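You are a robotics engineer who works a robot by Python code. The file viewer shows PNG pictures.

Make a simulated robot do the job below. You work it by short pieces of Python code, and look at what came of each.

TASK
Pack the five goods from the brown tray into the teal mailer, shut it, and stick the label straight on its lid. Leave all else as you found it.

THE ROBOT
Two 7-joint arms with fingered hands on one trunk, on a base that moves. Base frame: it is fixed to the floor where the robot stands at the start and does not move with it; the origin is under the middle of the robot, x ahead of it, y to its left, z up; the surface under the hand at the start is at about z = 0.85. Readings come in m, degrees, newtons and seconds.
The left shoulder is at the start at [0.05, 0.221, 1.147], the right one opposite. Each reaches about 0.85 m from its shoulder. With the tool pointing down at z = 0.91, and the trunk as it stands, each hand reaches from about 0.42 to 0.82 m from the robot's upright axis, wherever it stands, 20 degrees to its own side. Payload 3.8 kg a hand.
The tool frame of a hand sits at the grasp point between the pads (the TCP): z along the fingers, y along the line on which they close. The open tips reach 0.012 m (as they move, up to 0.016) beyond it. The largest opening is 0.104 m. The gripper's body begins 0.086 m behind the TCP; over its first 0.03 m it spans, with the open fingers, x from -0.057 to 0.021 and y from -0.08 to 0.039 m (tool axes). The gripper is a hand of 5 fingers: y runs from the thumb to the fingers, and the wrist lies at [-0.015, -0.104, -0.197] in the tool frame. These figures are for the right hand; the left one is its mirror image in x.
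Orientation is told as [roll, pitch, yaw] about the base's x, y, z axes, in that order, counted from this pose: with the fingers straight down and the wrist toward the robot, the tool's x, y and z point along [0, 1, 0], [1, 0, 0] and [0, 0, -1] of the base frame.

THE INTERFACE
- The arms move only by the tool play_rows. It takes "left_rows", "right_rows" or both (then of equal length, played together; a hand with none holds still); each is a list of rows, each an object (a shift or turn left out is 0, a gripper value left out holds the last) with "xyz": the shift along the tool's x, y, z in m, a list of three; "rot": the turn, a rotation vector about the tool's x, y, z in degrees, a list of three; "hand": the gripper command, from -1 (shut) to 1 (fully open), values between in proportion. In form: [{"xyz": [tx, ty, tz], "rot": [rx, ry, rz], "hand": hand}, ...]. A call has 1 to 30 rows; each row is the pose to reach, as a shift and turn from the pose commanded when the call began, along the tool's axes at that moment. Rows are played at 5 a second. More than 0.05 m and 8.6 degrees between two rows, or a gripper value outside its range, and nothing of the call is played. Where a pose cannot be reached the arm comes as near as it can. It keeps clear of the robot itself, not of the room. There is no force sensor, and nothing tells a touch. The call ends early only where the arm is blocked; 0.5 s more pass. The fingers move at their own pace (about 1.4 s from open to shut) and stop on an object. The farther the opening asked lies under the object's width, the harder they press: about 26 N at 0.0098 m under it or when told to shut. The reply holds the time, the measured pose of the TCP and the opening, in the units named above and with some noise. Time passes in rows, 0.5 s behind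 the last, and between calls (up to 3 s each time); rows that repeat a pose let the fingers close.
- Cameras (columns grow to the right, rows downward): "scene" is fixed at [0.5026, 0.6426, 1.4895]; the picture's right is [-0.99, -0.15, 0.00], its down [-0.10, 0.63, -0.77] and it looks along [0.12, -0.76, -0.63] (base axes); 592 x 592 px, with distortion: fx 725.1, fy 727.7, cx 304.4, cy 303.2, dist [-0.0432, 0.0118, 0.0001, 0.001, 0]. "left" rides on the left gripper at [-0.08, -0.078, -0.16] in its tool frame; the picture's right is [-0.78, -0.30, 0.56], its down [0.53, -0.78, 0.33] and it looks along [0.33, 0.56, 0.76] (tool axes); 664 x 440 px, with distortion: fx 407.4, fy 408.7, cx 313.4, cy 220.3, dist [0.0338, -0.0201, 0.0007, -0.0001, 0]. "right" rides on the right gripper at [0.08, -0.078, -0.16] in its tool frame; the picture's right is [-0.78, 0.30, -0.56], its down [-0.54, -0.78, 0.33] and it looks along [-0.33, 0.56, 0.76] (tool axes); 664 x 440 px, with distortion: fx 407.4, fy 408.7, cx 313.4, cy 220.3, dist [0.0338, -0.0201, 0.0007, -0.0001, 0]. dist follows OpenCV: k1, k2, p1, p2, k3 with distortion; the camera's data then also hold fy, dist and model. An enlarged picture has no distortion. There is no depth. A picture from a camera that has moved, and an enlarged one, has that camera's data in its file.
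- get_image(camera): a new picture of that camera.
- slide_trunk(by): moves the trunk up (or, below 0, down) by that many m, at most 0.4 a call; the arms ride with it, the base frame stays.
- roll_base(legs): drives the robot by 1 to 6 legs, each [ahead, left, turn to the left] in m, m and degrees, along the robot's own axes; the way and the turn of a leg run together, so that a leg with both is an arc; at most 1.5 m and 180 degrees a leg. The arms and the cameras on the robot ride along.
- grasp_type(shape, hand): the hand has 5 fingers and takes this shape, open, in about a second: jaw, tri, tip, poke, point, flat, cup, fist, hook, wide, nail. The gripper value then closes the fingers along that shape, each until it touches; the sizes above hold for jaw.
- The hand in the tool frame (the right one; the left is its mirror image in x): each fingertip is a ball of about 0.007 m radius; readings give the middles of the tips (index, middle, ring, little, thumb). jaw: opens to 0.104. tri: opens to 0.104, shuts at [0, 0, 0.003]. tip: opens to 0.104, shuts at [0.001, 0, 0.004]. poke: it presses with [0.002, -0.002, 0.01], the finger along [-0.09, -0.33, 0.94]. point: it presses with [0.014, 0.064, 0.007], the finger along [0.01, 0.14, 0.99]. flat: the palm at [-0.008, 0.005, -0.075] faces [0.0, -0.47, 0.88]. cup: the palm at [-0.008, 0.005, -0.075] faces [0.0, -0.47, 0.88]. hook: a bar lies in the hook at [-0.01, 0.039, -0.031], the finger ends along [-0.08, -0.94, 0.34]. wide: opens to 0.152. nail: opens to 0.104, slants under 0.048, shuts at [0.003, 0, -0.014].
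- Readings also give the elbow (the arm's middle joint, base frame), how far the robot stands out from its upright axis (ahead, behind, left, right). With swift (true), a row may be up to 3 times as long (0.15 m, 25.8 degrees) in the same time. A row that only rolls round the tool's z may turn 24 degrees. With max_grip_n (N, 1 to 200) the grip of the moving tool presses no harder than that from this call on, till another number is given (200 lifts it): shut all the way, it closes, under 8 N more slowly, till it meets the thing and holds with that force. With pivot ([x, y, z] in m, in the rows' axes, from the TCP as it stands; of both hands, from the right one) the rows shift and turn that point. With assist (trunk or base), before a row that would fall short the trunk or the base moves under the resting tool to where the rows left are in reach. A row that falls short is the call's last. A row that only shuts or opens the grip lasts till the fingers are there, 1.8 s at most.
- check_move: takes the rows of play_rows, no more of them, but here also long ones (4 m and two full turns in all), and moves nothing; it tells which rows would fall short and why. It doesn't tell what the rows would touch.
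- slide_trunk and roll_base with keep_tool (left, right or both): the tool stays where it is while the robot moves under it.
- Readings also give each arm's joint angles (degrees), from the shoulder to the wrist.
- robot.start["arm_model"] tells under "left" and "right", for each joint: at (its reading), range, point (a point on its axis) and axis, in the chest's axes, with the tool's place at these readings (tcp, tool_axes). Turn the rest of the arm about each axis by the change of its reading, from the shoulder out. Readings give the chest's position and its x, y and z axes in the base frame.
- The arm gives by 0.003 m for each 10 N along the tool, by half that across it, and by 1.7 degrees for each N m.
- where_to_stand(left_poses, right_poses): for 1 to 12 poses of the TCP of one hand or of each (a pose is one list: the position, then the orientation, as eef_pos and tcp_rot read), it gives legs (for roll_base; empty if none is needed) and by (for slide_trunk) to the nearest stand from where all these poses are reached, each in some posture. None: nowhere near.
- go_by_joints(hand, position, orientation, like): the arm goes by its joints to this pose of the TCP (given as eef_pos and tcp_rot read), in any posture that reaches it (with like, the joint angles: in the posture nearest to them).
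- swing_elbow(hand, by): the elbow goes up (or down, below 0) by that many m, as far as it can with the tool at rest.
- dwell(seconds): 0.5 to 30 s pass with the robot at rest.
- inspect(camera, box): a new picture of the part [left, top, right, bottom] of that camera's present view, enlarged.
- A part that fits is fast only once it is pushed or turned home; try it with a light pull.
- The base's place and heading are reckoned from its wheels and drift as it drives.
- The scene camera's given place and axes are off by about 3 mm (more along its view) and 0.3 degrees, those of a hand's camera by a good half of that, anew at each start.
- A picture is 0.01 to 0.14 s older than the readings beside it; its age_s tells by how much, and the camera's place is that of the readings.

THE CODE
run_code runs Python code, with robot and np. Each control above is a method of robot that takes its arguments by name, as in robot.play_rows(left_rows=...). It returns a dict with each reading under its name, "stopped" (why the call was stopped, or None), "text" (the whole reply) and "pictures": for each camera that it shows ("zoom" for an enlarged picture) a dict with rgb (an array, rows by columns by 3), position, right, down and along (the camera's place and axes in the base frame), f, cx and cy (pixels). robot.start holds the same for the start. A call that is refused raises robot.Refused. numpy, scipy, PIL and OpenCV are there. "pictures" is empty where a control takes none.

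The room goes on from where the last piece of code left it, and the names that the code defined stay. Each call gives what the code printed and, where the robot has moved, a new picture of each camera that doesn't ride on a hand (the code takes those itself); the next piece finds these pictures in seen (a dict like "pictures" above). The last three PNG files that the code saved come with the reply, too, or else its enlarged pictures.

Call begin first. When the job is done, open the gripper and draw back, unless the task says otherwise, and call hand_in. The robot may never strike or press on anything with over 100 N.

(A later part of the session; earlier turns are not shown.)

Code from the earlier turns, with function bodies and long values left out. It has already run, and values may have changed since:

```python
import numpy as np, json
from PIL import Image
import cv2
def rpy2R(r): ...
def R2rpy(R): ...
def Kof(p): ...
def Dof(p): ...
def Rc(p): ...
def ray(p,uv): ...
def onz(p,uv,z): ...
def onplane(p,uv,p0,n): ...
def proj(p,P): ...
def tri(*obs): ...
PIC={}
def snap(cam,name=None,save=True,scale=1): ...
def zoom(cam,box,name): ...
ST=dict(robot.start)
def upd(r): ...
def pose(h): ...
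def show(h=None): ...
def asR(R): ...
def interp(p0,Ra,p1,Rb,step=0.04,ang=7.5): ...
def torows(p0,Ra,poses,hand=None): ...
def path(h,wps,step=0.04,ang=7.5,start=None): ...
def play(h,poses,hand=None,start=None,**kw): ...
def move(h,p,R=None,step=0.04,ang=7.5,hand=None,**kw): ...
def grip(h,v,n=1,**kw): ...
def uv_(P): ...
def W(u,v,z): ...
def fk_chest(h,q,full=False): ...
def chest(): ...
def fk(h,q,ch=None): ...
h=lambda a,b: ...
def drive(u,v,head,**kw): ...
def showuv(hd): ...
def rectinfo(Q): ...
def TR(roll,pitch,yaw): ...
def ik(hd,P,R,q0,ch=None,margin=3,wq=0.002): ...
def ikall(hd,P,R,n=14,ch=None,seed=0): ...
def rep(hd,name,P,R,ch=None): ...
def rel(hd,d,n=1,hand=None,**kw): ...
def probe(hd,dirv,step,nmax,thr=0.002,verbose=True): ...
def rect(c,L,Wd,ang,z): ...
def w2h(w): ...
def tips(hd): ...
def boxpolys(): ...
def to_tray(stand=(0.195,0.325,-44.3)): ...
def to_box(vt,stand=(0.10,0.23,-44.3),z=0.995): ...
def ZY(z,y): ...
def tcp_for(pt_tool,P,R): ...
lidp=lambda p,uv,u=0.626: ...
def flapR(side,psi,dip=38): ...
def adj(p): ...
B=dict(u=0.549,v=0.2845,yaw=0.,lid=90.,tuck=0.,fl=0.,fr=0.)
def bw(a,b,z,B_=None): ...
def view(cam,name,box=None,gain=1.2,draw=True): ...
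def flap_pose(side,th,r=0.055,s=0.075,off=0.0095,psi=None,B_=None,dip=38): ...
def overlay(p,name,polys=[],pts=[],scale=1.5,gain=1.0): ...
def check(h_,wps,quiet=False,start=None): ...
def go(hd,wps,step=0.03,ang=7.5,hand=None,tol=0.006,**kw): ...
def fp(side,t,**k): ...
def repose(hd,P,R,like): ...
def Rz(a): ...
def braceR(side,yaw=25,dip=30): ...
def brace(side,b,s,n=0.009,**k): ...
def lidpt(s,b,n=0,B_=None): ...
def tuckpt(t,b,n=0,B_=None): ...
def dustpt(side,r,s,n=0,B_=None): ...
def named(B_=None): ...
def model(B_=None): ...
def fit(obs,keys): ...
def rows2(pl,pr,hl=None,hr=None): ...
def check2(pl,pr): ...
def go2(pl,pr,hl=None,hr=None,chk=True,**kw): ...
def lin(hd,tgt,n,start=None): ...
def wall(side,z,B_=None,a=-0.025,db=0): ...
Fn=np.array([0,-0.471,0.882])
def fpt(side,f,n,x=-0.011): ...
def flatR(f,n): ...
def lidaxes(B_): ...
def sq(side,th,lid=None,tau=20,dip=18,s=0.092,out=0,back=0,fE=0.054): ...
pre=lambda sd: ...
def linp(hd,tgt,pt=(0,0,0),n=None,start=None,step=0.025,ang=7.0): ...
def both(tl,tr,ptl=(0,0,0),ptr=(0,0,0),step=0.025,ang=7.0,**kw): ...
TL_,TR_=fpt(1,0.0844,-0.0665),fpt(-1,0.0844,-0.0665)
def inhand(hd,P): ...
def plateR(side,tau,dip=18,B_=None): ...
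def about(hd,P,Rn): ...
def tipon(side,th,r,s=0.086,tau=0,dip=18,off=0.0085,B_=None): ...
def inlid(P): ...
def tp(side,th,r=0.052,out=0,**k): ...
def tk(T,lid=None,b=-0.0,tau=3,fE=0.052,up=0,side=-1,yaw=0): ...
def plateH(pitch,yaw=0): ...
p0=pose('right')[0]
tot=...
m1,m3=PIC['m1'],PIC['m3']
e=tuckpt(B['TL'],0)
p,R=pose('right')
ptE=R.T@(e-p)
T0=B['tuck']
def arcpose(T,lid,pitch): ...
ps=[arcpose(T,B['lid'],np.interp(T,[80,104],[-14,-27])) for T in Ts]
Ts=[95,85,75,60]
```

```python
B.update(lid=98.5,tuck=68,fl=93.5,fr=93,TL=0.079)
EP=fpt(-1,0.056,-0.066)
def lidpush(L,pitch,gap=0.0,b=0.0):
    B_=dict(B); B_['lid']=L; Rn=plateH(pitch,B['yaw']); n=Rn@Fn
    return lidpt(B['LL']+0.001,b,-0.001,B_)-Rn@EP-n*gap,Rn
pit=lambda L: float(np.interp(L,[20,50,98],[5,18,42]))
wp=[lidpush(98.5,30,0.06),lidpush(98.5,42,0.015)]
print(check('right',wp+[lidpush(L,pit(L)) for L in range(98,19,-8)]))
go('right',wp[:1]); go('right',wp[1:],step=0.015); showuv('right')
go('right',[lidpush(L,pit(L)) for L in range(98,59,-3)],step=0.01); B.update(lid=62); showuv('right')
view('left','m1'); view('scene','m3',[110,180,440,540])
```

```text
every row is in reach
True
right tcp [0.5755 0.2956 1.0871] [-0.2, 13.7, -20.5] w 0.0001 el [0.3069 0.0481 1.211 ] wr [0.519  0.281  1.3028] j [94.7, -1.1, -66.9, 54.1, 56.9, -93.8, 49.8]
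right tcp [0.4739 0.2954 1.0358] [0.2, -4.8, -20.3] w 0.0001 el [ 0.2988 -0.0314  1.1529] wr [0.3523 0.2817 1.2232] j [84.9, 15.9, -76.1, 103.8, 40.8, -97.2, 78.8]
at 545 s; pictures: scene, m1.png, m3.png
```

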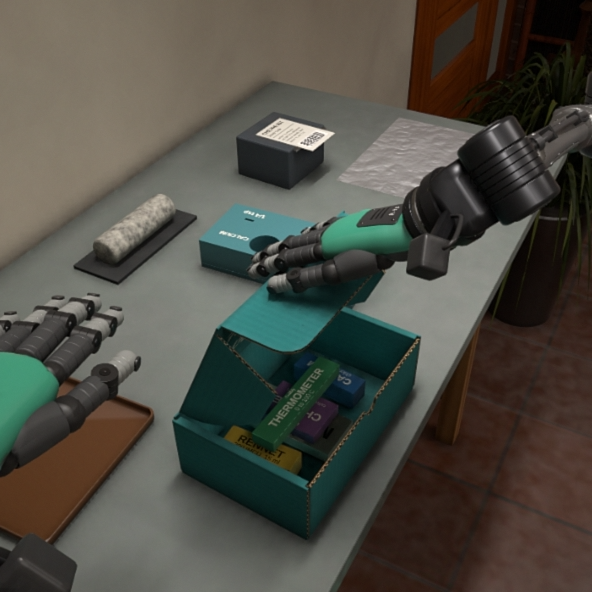

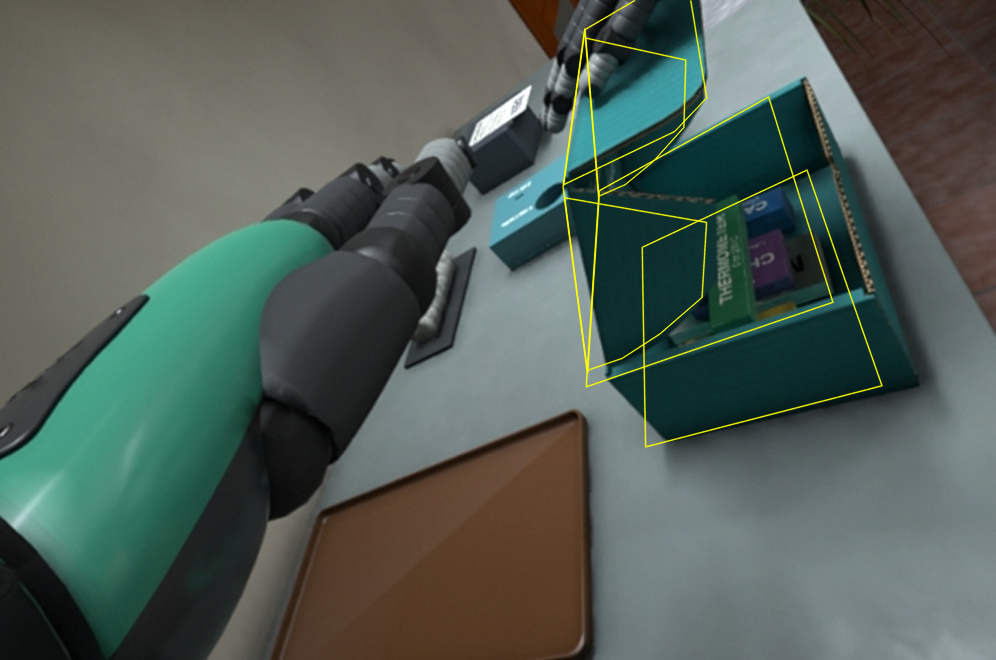

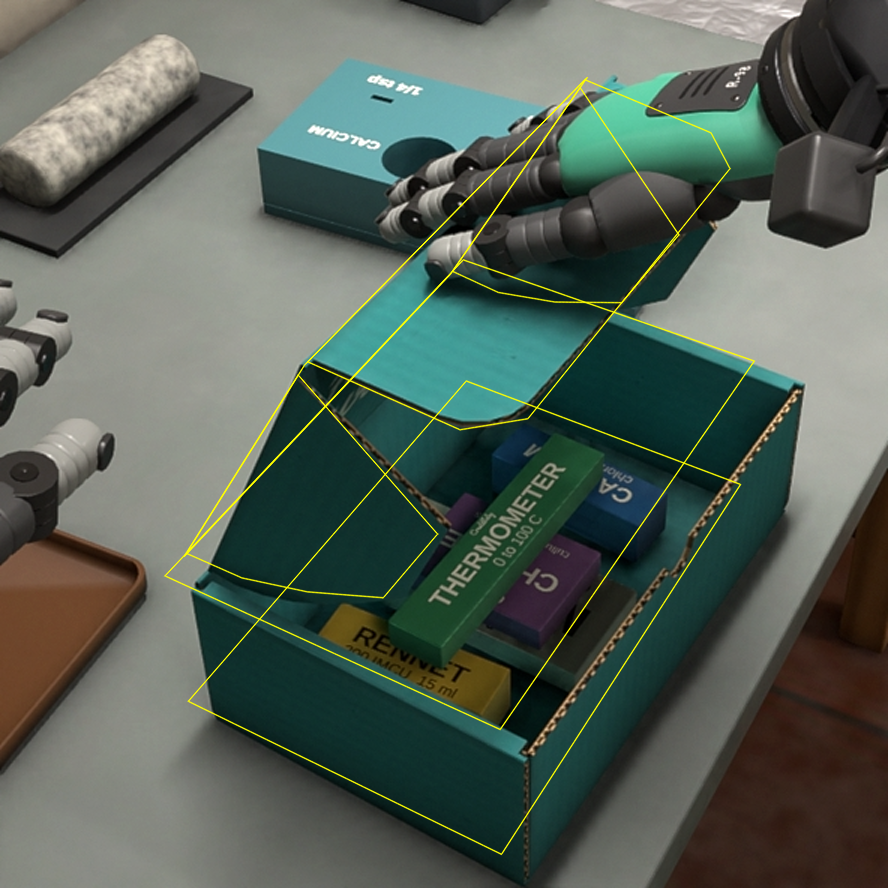

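```python
m1,m3=PIC['m1'],PIC['m3']
fit([(m3,'FLb',h(527,884)),(m3,'FLt',h(525,757)),(m3,'FRt',h(803,385)),(m3,'BLt',h(193,589)),(m3,'lidL',h(303,364)),(m3,'lidR',h(615,77)),(m3,'d1L',h(449,524)),(m1,'FLb',h(918,386)),(m1,'FRt',h(805,78)),(m1,'BLt',h(606,377)),(m1,'lidL',h(563,186)),(m3,'t2L',h(527,419))],['u','v','yaw','lid','fl','tuck'])
view('right','m2',gain=1.8); view('left','m1',[340,0,600,270],gain=2.2,draw=False); view('scene','m3',[160,380,310,500],gain=2,draw=False)
```

```text
{'u': 0.5248, 'v': 0.2883, 'yaw': -3.607, 'lid': 67.249, 'fl': 95.0063, 'fr': 93, 'tuck': 72.9646} res mm [0.5 1.  1.8 1.1 0.8 1.3 2.  1.7 2.1 1.4 3.6 1. ]
at 545 s; pictures: m2.png, m1.png, m3.png
```

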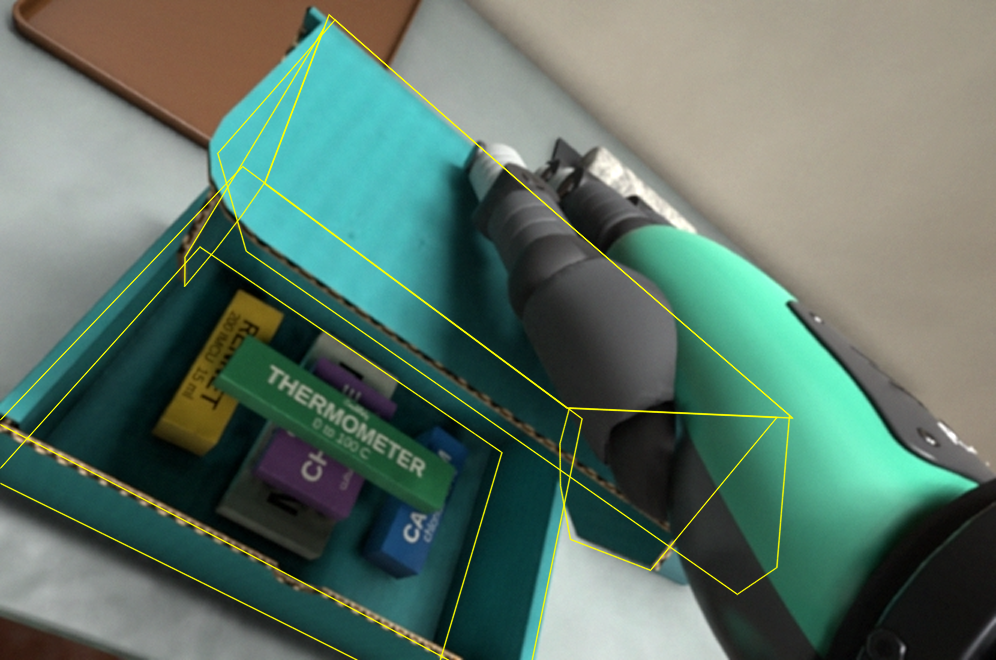

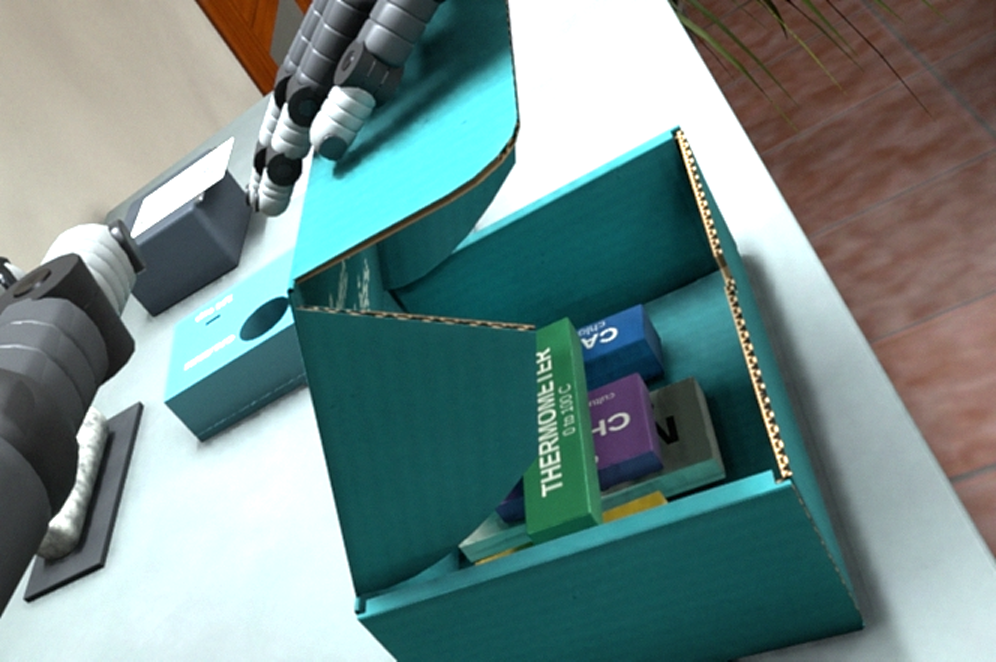

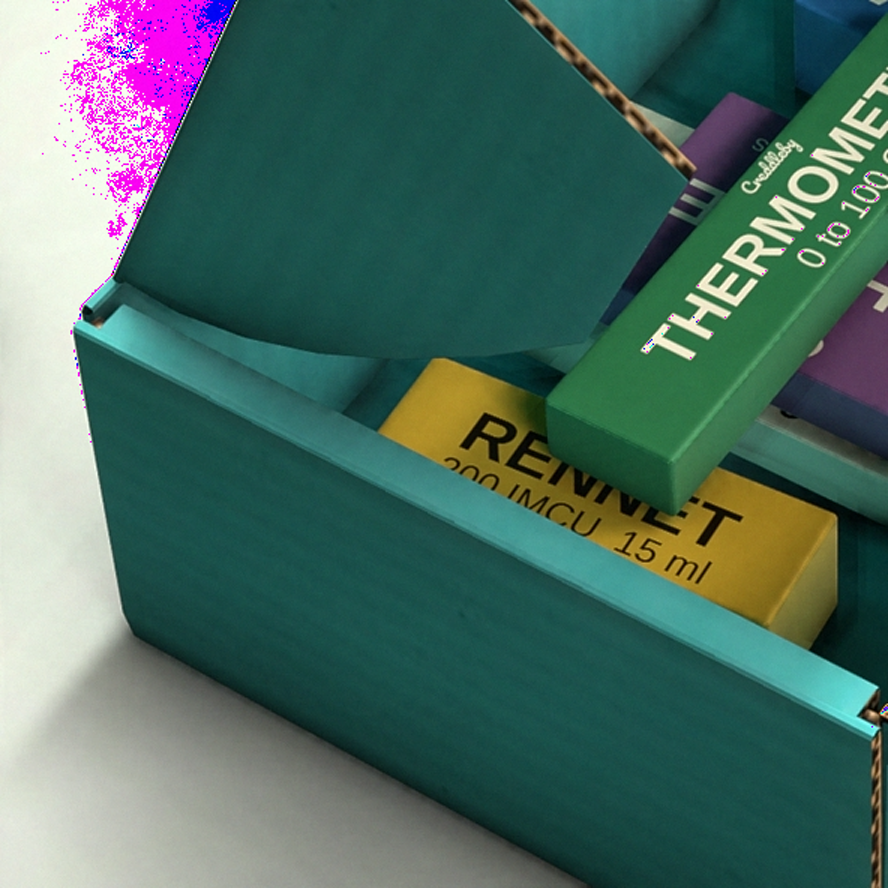

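```python
def overlay(p,name,polys=[],pts=[],scale=1.5,gain=1.0):
    im=cv2.resize(np.clip(p['rgb'].astype(float)*gain,0,255).astype(np.uint8),None,fx=scale,fy=scale,interpolation=cv2.INTER_CUBIC)
    for poly in polys:
        P=np.array(poly); P=np.vstack([np.linspace(P[i],P[(i+1)%len(P)],20) for i in range(len(P))])
        Q=(P-p['position'])@Rc(p); ok=(Q[:,2]>0.02)&(np.hypot(Q[:,0],Q[:,1])<1.25*Q[:,2])
        q=(proj(p,P)+0.5)*scale-0.5
        for i in range(len(P)-1):
            if ok[i] and ok[i+1] and np.abs(q[i:i+2]).max()<1e4: cv2.line(im,tuple(int(x) for x in np.round(q[i]*16)),tuple(int(x) for x in np.round(q[i+1]*16)),(255,255,0),1,cv2.LINE_AA,4)
    for P in pts:
        q=(proj(p,P)[0]+0.5)*scale-0.5; cv2.drawMarker(im,tuple(int(round(x)) for x in q),(255,0,0),cv2.MARKER_CROSS,10,1)
    Image.fromarray(im).save(name+'.png')
e=lidpt(B['LL']+0.001,0,-0.001); print(inhand('right',e))
p,R=pose('right'); EP=R.T@(e-p)
Ls=np.linspace(B['lid'],42,12)[1:]
go('right',[lidpush(L,float(np.interp(L,[42,58,67],[4,10,21]))) for L in Ls],step=0.01); B.update(lid=42); showuv('right')
view('left','m1',[340,0,640,290],gain=1.8); view('right','m2',gain=1.6); view('scene','m3',[140,240,450,560])
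```

```text
[ 0.0483 -0.0669 -0.0072]
right tcp [0.4362 0.301  0.9757] [0.1, -23.5, -23.0] w 0.0962 el [ 0.2938 -0.03    1.1259] wr [0.2597 0.2964 1.1142] j [81.2, 15.1, -93.7, 115.8, 15.1, -102.1, 97.9]
at 547 s; pictures: scene, m1.png, m2.png, m3.png
```

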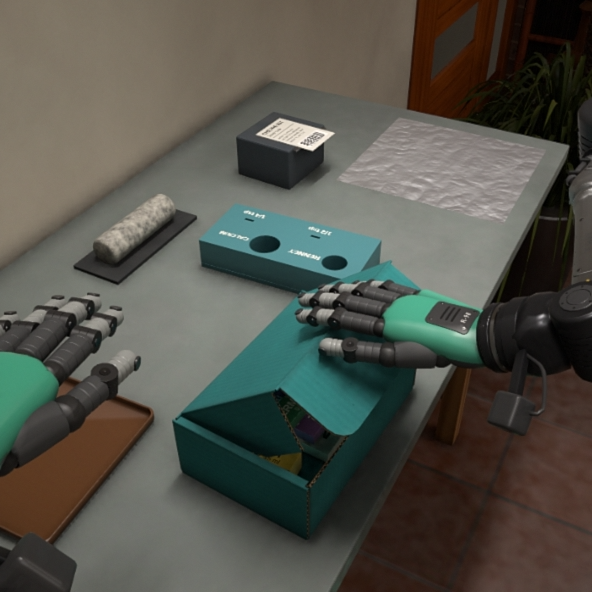

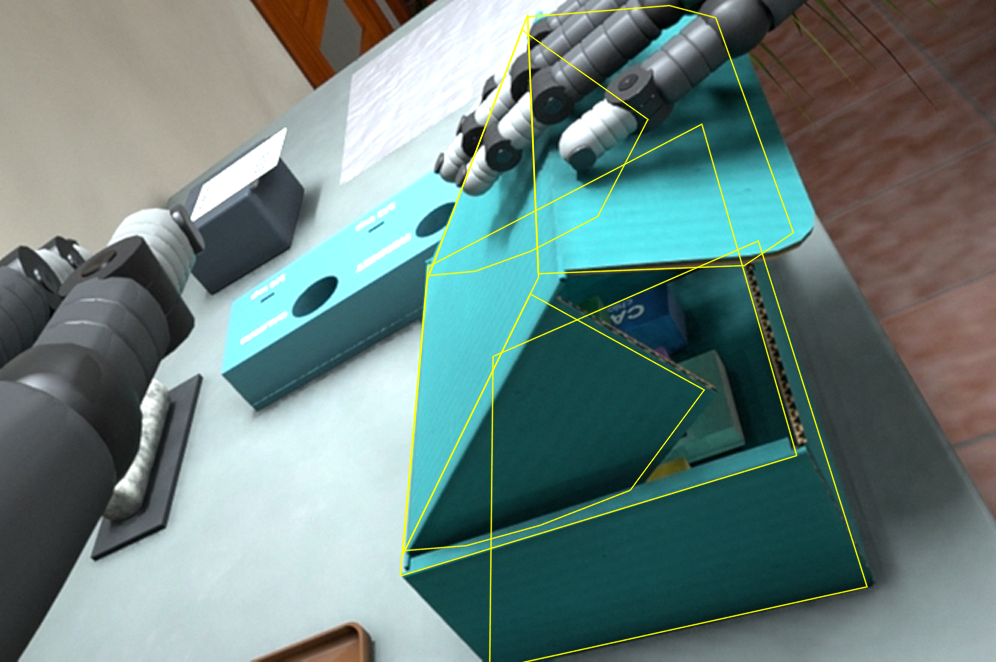

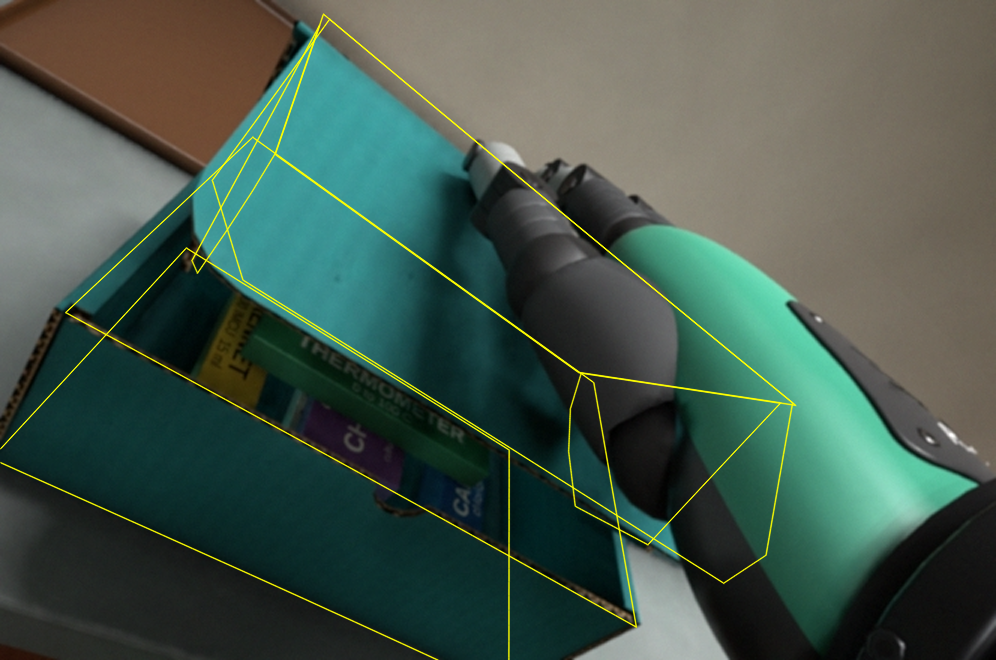

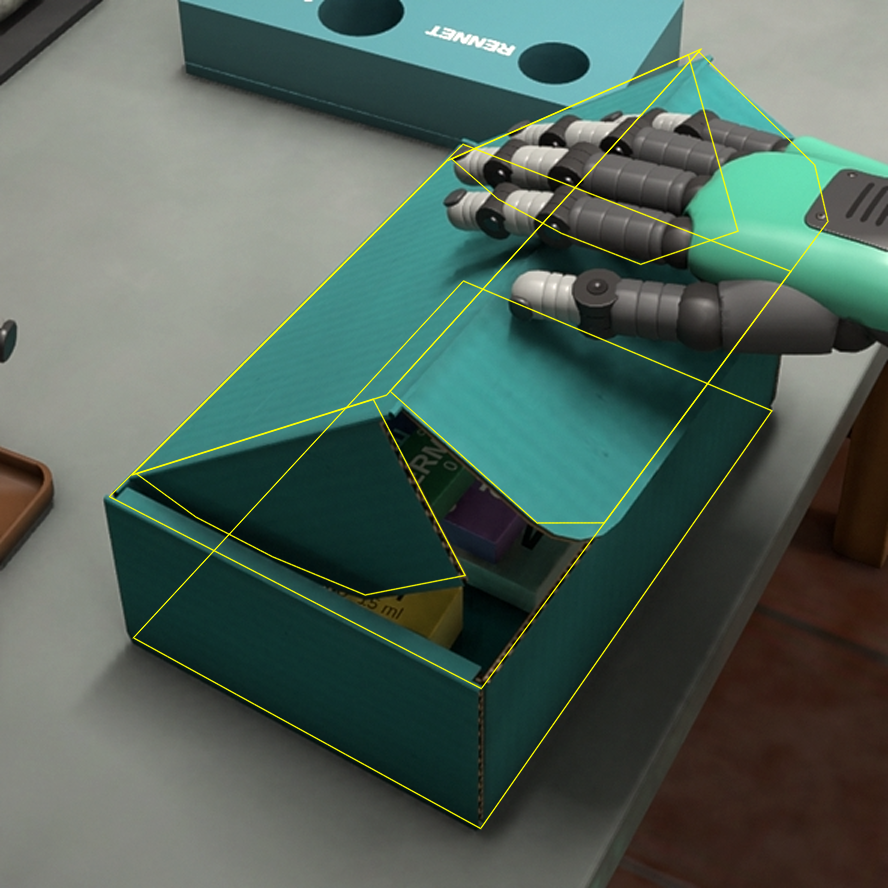

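```python
Ls=np.linspace(42,21,8)[1:]
go('right',[lidpush(L,4) for L in Ls],step=0.01); B.update(lid=18); showuv('right')
view('scene','m4',[140,240,450,560])
go('right',[lidpush(L,4) for L in (28,35,42,50,58,64)],step=0.015)
go('right',[(pose('right')[0]+W(0,-0.03,0.04),None)])
go('right',linp('right',(W(0.50,-0.03,1.07),TR(20,-8,65)),TR_)); showuv('right')
B.update(lid=42)
view('left','m1',[340,0,640,290],gain=1.8); view('right','m2',gain=1.6)
```

```text
right tcp [0.4063 0.3029 0.9252] [-0.3, -24.2, -23.2] w 0.0962 el [ 0.2898 -0.0193  1.0998] wr [0.2285 0.301  1.0618] j [76.6, 13.0, -100.4, 115.9, 8.7, -104.5, 103.5]
right tcp [ 0.4975 -0.0293  1.0717] [1.0, -21.3, 46.4] w 0.0962 el [ 0.1229 -0.2531  1.1875] wr [ 0.4446 -0.1907  1.2174] j [82.0, 73.1, -71.9, 90.3, 135.0, -61.1, -60.5]
at 556 s; pictures: scene, m4.png, m1.png, m2.png
```

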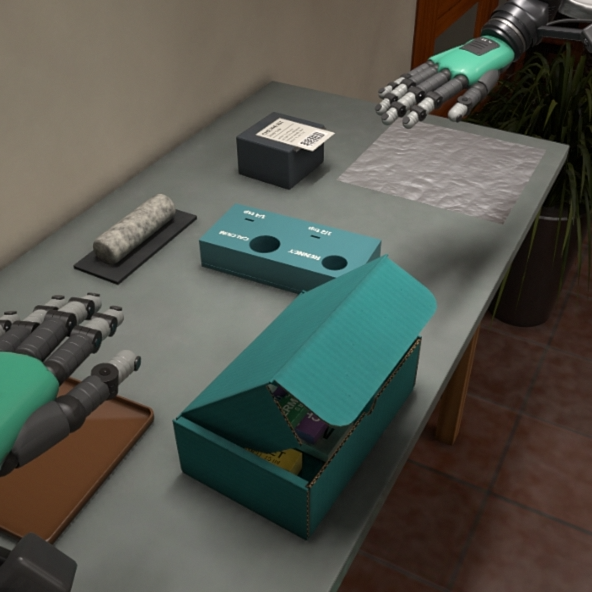

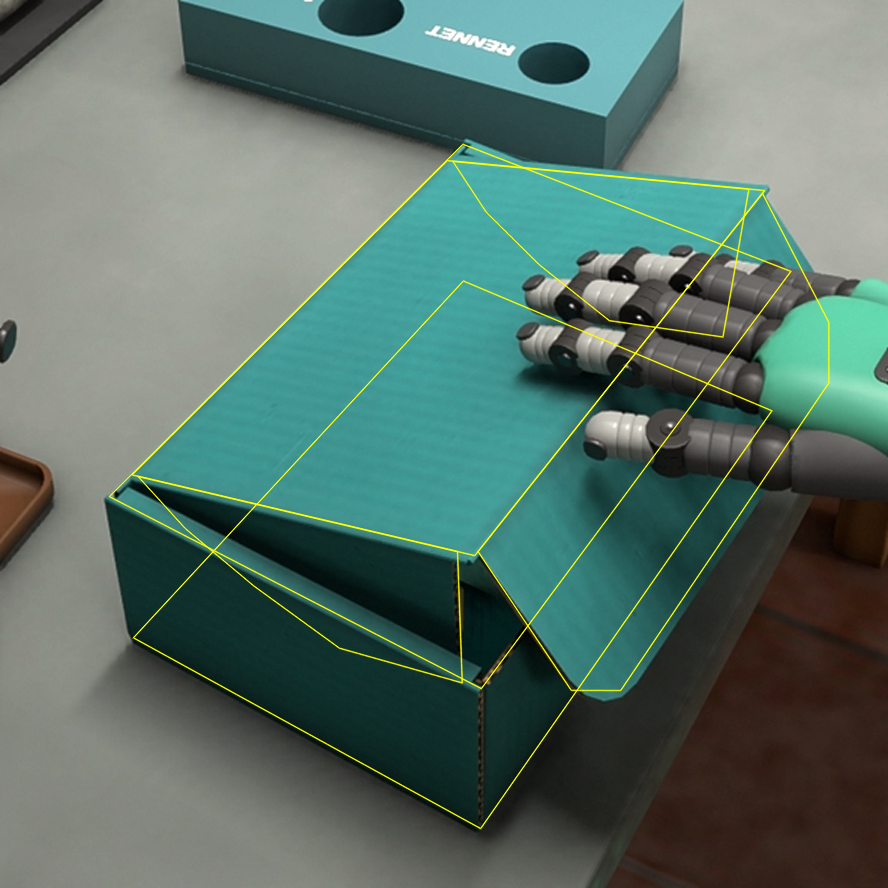

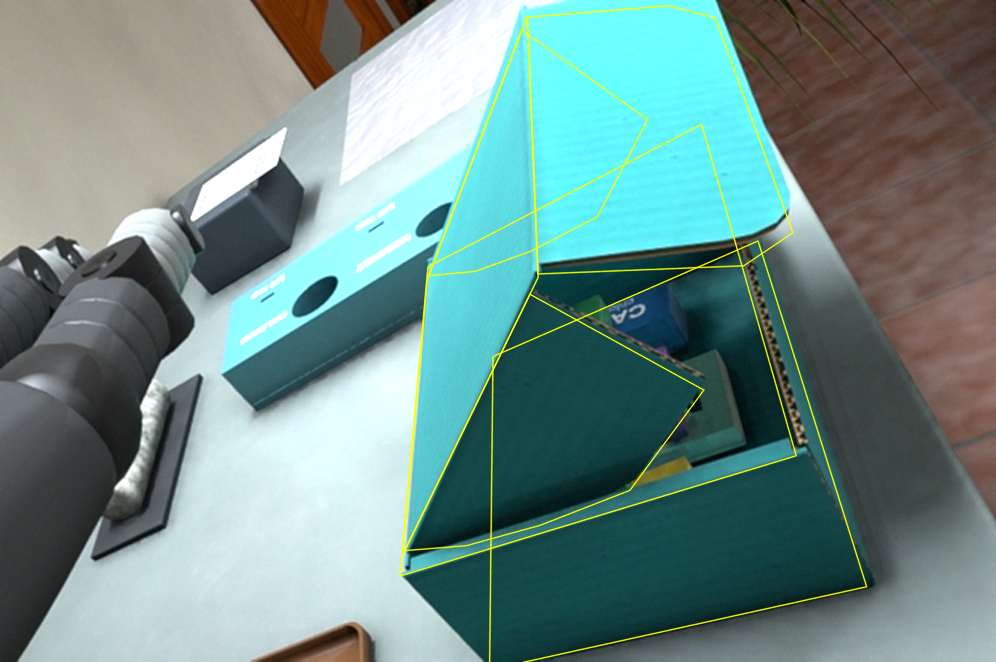

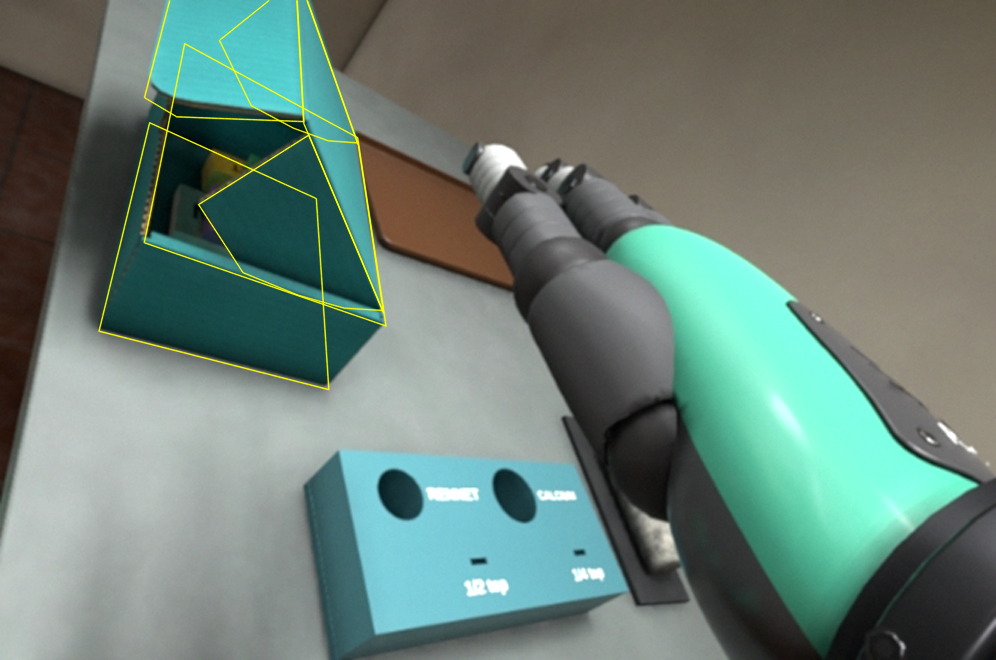

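```python
drive(0.05,0.24,-19.5,keep_tool='both'); showuv('left'); showuv('right')
upd(robot.grasp_type(shape='tip',hand='left')); grip('left',1)
upd(robot.grasp_type(shape='tri',hand='right')); grip('right',w2h(0.05)); print(ST['right_fingertips'],ST['left_fingertips'])
B.update(tuck=69)
view('left','m1',[340,0,640,290],gain=1.5); view('right','m2',[30,0,330,280],gain=1.6); view('scene','m3',[140,230,460,560])
```

```text
base uv [0.0499 0.2384 0.    ] -19.6
left tcp [0.5488 0.5814 1.1005] [1.0, -23.1, -93.4] w 0.0 el [0.2438 0.6717 1.0702] wr [0.512  0.7489 1.2414] j [47.2, 45.6, 3.8, 78.7, 100.0, -104.1, -57.4]
right tcp [ 0.4978 -0.0295  1.0712] [1.1, -21.2, 46.4] w 0.0962 el [ 0.128  -0.272   1.1962] wr [ 0.4445 -0.1924  1.2173] j [78.9, 87.1, -70.2, 106.9, 138.3, -57.2, -59.7]
[[0.0073, 0.0321, 0.0037], [-0.0092, 0.0321, 0.0047], [-0.0248, -0.0076, -0.0549], [-0.0365, -0.0076, -0.0619], [0.0005, -0.0333, 0.003]] [[-0.0006, 0.0581, 0.0031], [0.0091, -0.0041, -0.0475], [0.0255, -0.0062, -0.0546], [0.0367, -0.0086, -0.0612], [0.0004, -0.0597, 0.0011]]
at 564 s; pictures: scene, m1.png, m2.png, m3.png
```

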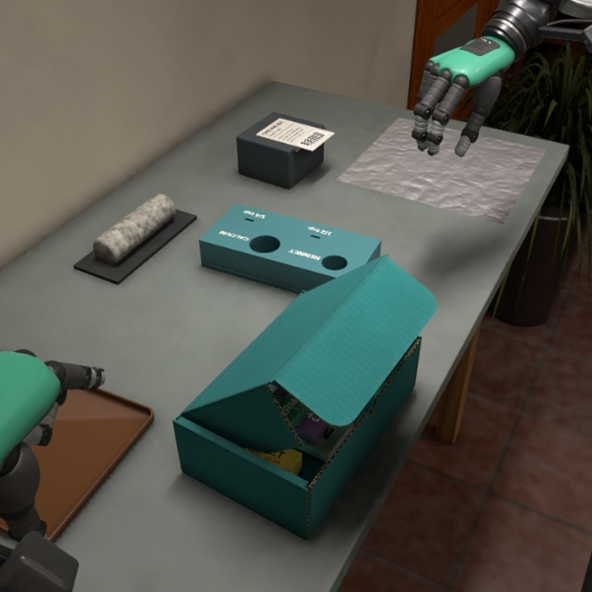

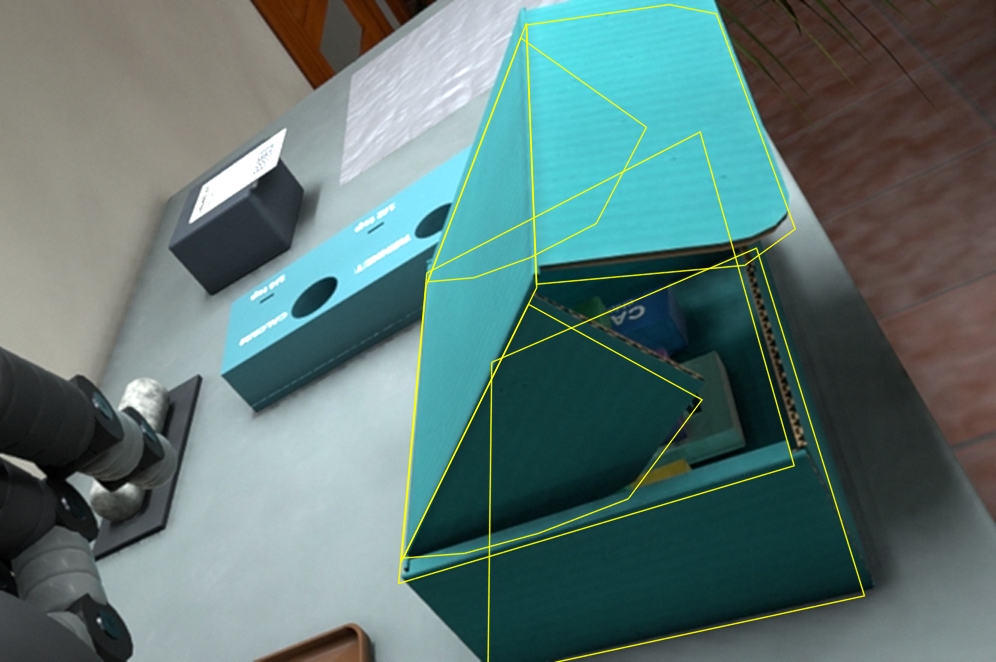

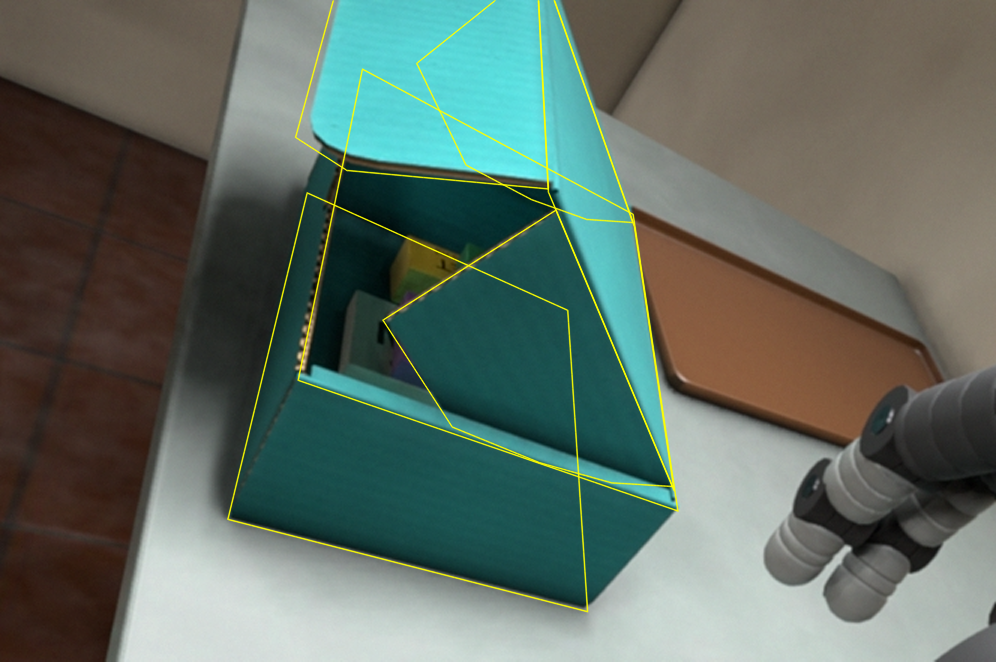

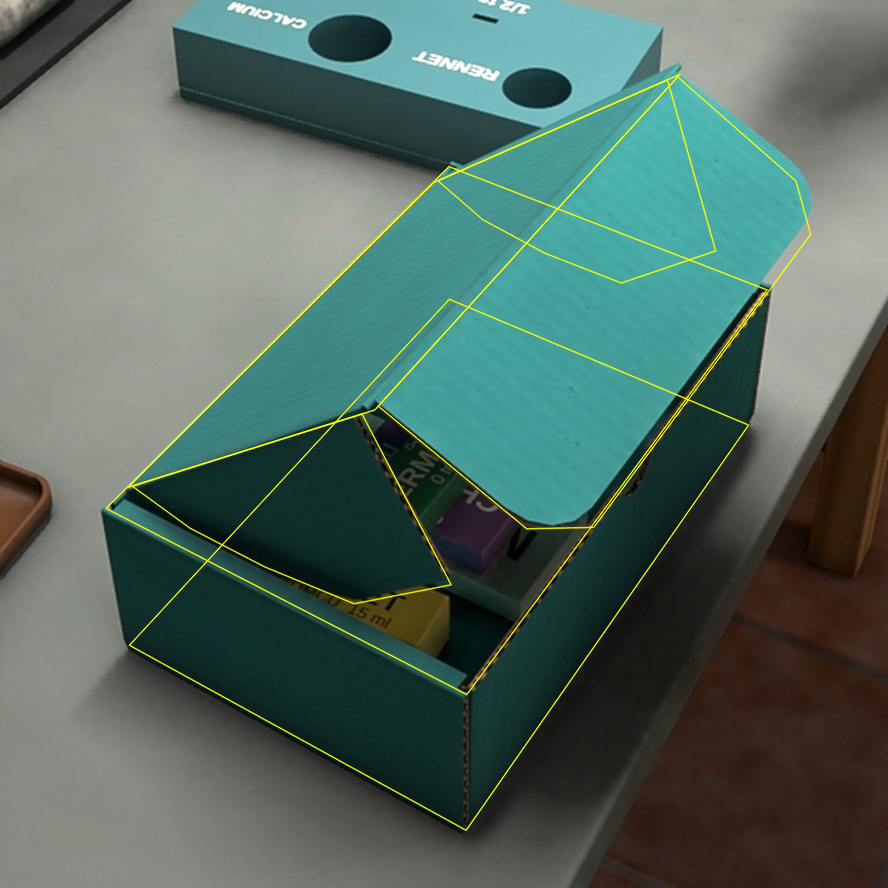

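```python
B.update(v=0.2865,u=0.5245,lid=42.5,TL=0.0765)
RS=TR(0,0,-90+B['yaw'])
go('left',[(W(0.62,0.56,1.06),TR(0,0,-85)),(bw(0.11,0.15,1.0),RS),(bw(0.105,0.02,0.98),RS),(bw(0.102,0.02,0.921),RS)],step=0.025); showuv('left')
go('left',[(bw(0.0895,0.02,0.921),RS)],step=0.004); showuv('left')
TH_=np.array([0.0,-0.0333,0.003]); FI_=np.array([0,0.0321,0.004])
def cornerR(L,extra=0):
    B_=dict(B); B_['lid']=L+extra; es,eb,en=lidaxes(B_)
    y=-0.56*es-0.828*en; z=-0.828*es+0.56*en; return np.array([np.cross(y,z),y,z]).T
def thumbon(L,T,t=0.045,b=0.0,off=0.0088,extra=0):
    B_=dict(B); B_.update(lid=L,tuck=T); R=cornerR(L,extra); return tuckpt(t,b,-off,B_)-R@TH_,R
for L,T in [(42.5,69),(42.5,90),(42.5,112),(23,112)]:
    P,R=thumbon(L,T); B_=dict(B); B_['lid']=L; es,eb,en=lidaxes(B_); d=P+R@FI_-lidpt(0,0,0,B_); print(L,T,uv_(P),R2rpy(R),'finger s,n',round(d@es,4),round(d@en,4),'thumb',uv_(P+R@TH_))
P,R=thumbon(42.5,69,off=0.05)
go('right',[(W(0.46,0.08,1.12),TR(0,-10,35)),(P+W(0,0,0.03),R)]); showuv('right')
go('right',[thumbon(42.5,69,off=0.018)],step=0.012); showuv('right')
view('right','m2',gain=1.5); view('scene','m3',[140,200,480,560])
```

```text
left tcp [0.6285 0.2991 0.9199] [-0.1, 0.1, -113.1] w 0.0978 el [0.346  0.5123 1.07  ] wr [0.6515 0.402  1.1173] j [64.3, 14.6, -40.0, 57.2, 76.2, -88.4, -66.6]
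left tcp [0.6145 0.3004 0.9215] [0.0, 0.0, -113.1] w 0.0978 el [0.335  0.5243 1.0595] wr [0.6376 0.403  1.1195] j [61.8, 16.8, -39.6, 63.4, 76.4, -88.9, -63.8]
42.5 69 [0.4763 0.2895 1.0365] [  0.     -13.4284 -23.107 ] finger s,n 0.1439 -0.0147 thumb [0.4447 0.2915 1.0259]
42.5 90 [0.4836 0.2891 1.0215] [  0.     -13.4284 -23.107 ] finger s,n 0.1283 -0.0086 thumb [0.452  0.2911 1.0108]
42.5 112 [0.4965 0.2883 1.0096] [  0.     -13.4284 -23.107 ] finger s,n 0.1108 -0.0086 thumb [0.4649 0.2903 0.999 ]
23 112 [0.4768 0.2895 0.9691] [ -0.     -32.9284 -23.107 ] finger s,n 0.1108 -0.0086 thumb [0.4505 0.2912 0.9485]
right tcp [0.4586 0.2906 1.1023] [-0.1, -13.4, -23.0] w 0.0498 el [ 0.3646 -0.0398  1.2623] wr [0.3093 0.284  1.2703] j [107.5, 16.8, -86.0, 121.2, 54.8, -104.0, 101.4]
right tcp [0.4725 0.2898 1.0437] [-0.2, -13.3, -23.0] w 0.0498 el [ 0.3695 -0.0389  1.2512] wr [0.3245 0.284  1.212 ] j [106.2, 16.9, -95.6, 120.8, 49.6, -97.7, 106.1]
at 579 s; pictures: scene, m2.png, m3.png
```

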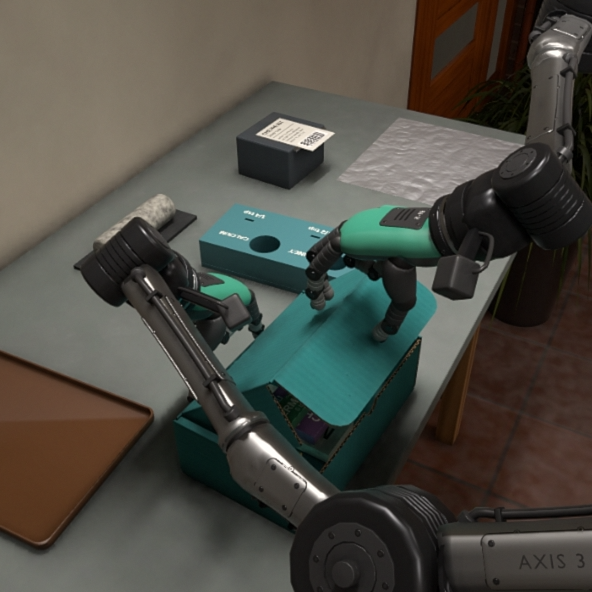

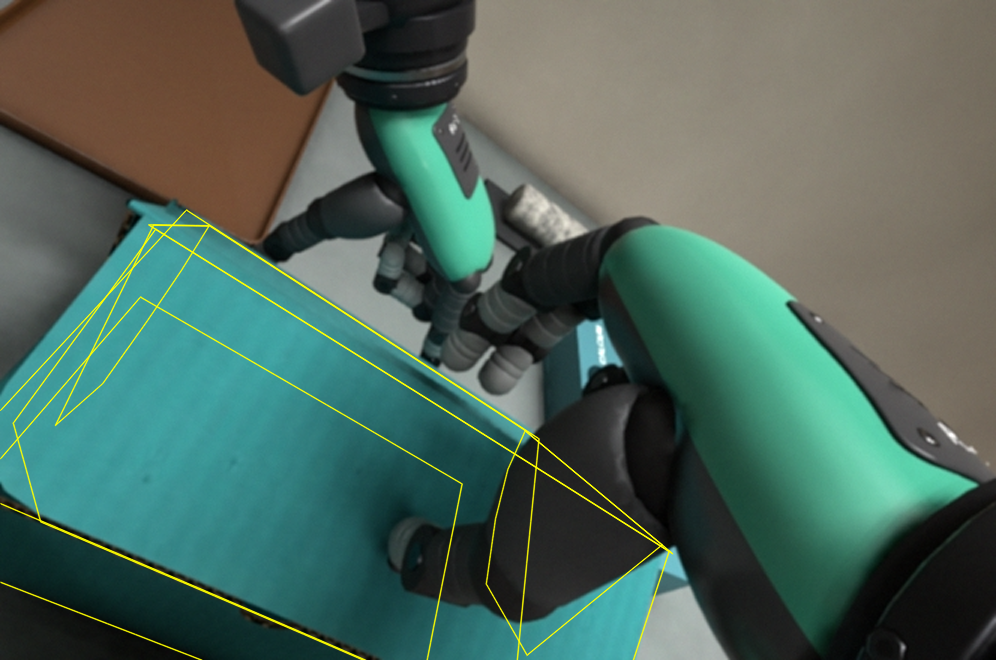

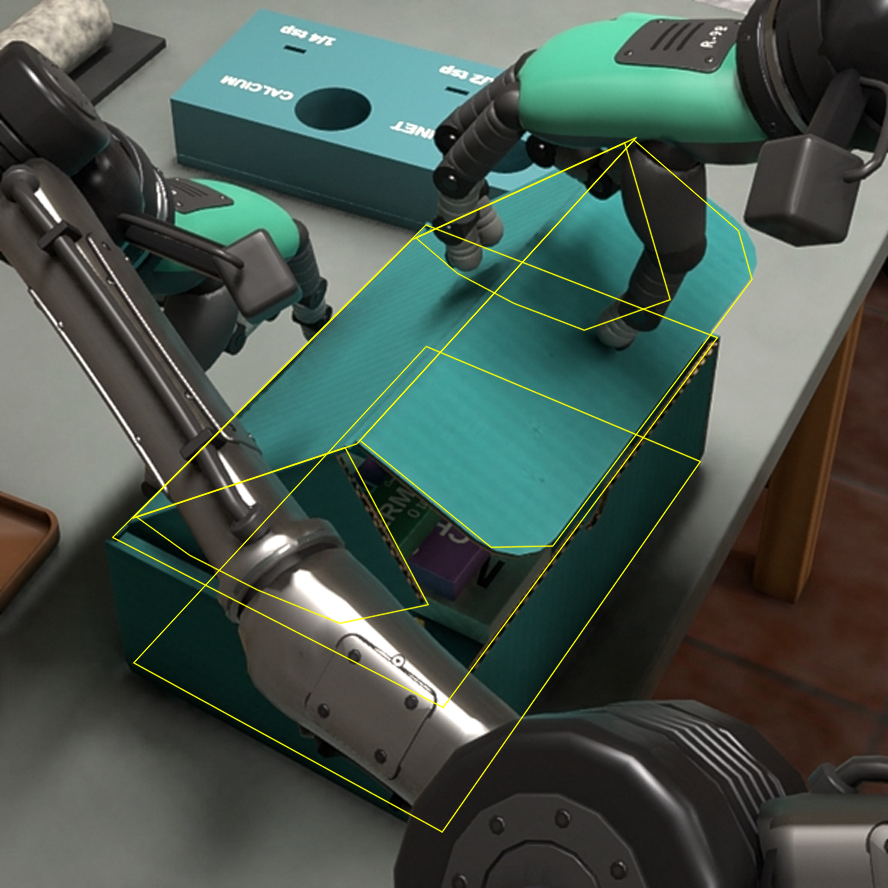

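```python
print(B)
showuv('left'); showuv('right')
view('scene','s0'); view('right','r0'); view('left','l0')
```

```text
{'u': 0.5245, 'v': 0.2865, 'yaw': -3.6070305820528183, 'lid': 42.5, 'tuck': 69, 'fl': 95.0062888522434, 'fr': 93, 'LL': 0.15699599880404497, 'ha': 0.08, 'hb': 0.109, 's1': 0.12301480496593924, 's2': 0.06638405416357211, 'DL': 0.07509982757494185, 'lb': 0.11106866969415849, 'TL': 0.0765}
left tcp [0.6161 0.2993 0.9229] [0.1, 0.0, -113.2] w 0.0978 el [0.3356 0.5255 1.0601] wr [0.6373 0.4035 1.1196] j [62.0, 16.9, -40.0, 63.1, 76.8, -88.5, -64.1]
right tcp [0.4725 0.2898 1.0437] [-0.2, -13.3, -23.0] w 0.0498 el [ 0.3695 -0.0389  1.2512] wr [0.3245 0.284  1.212 ] j [106.2, 16.9, -95.6, 120.8, 49.6, -97.7, 106.1]
at 582 s; pictures: s0.png, r0.png, l0.png
```

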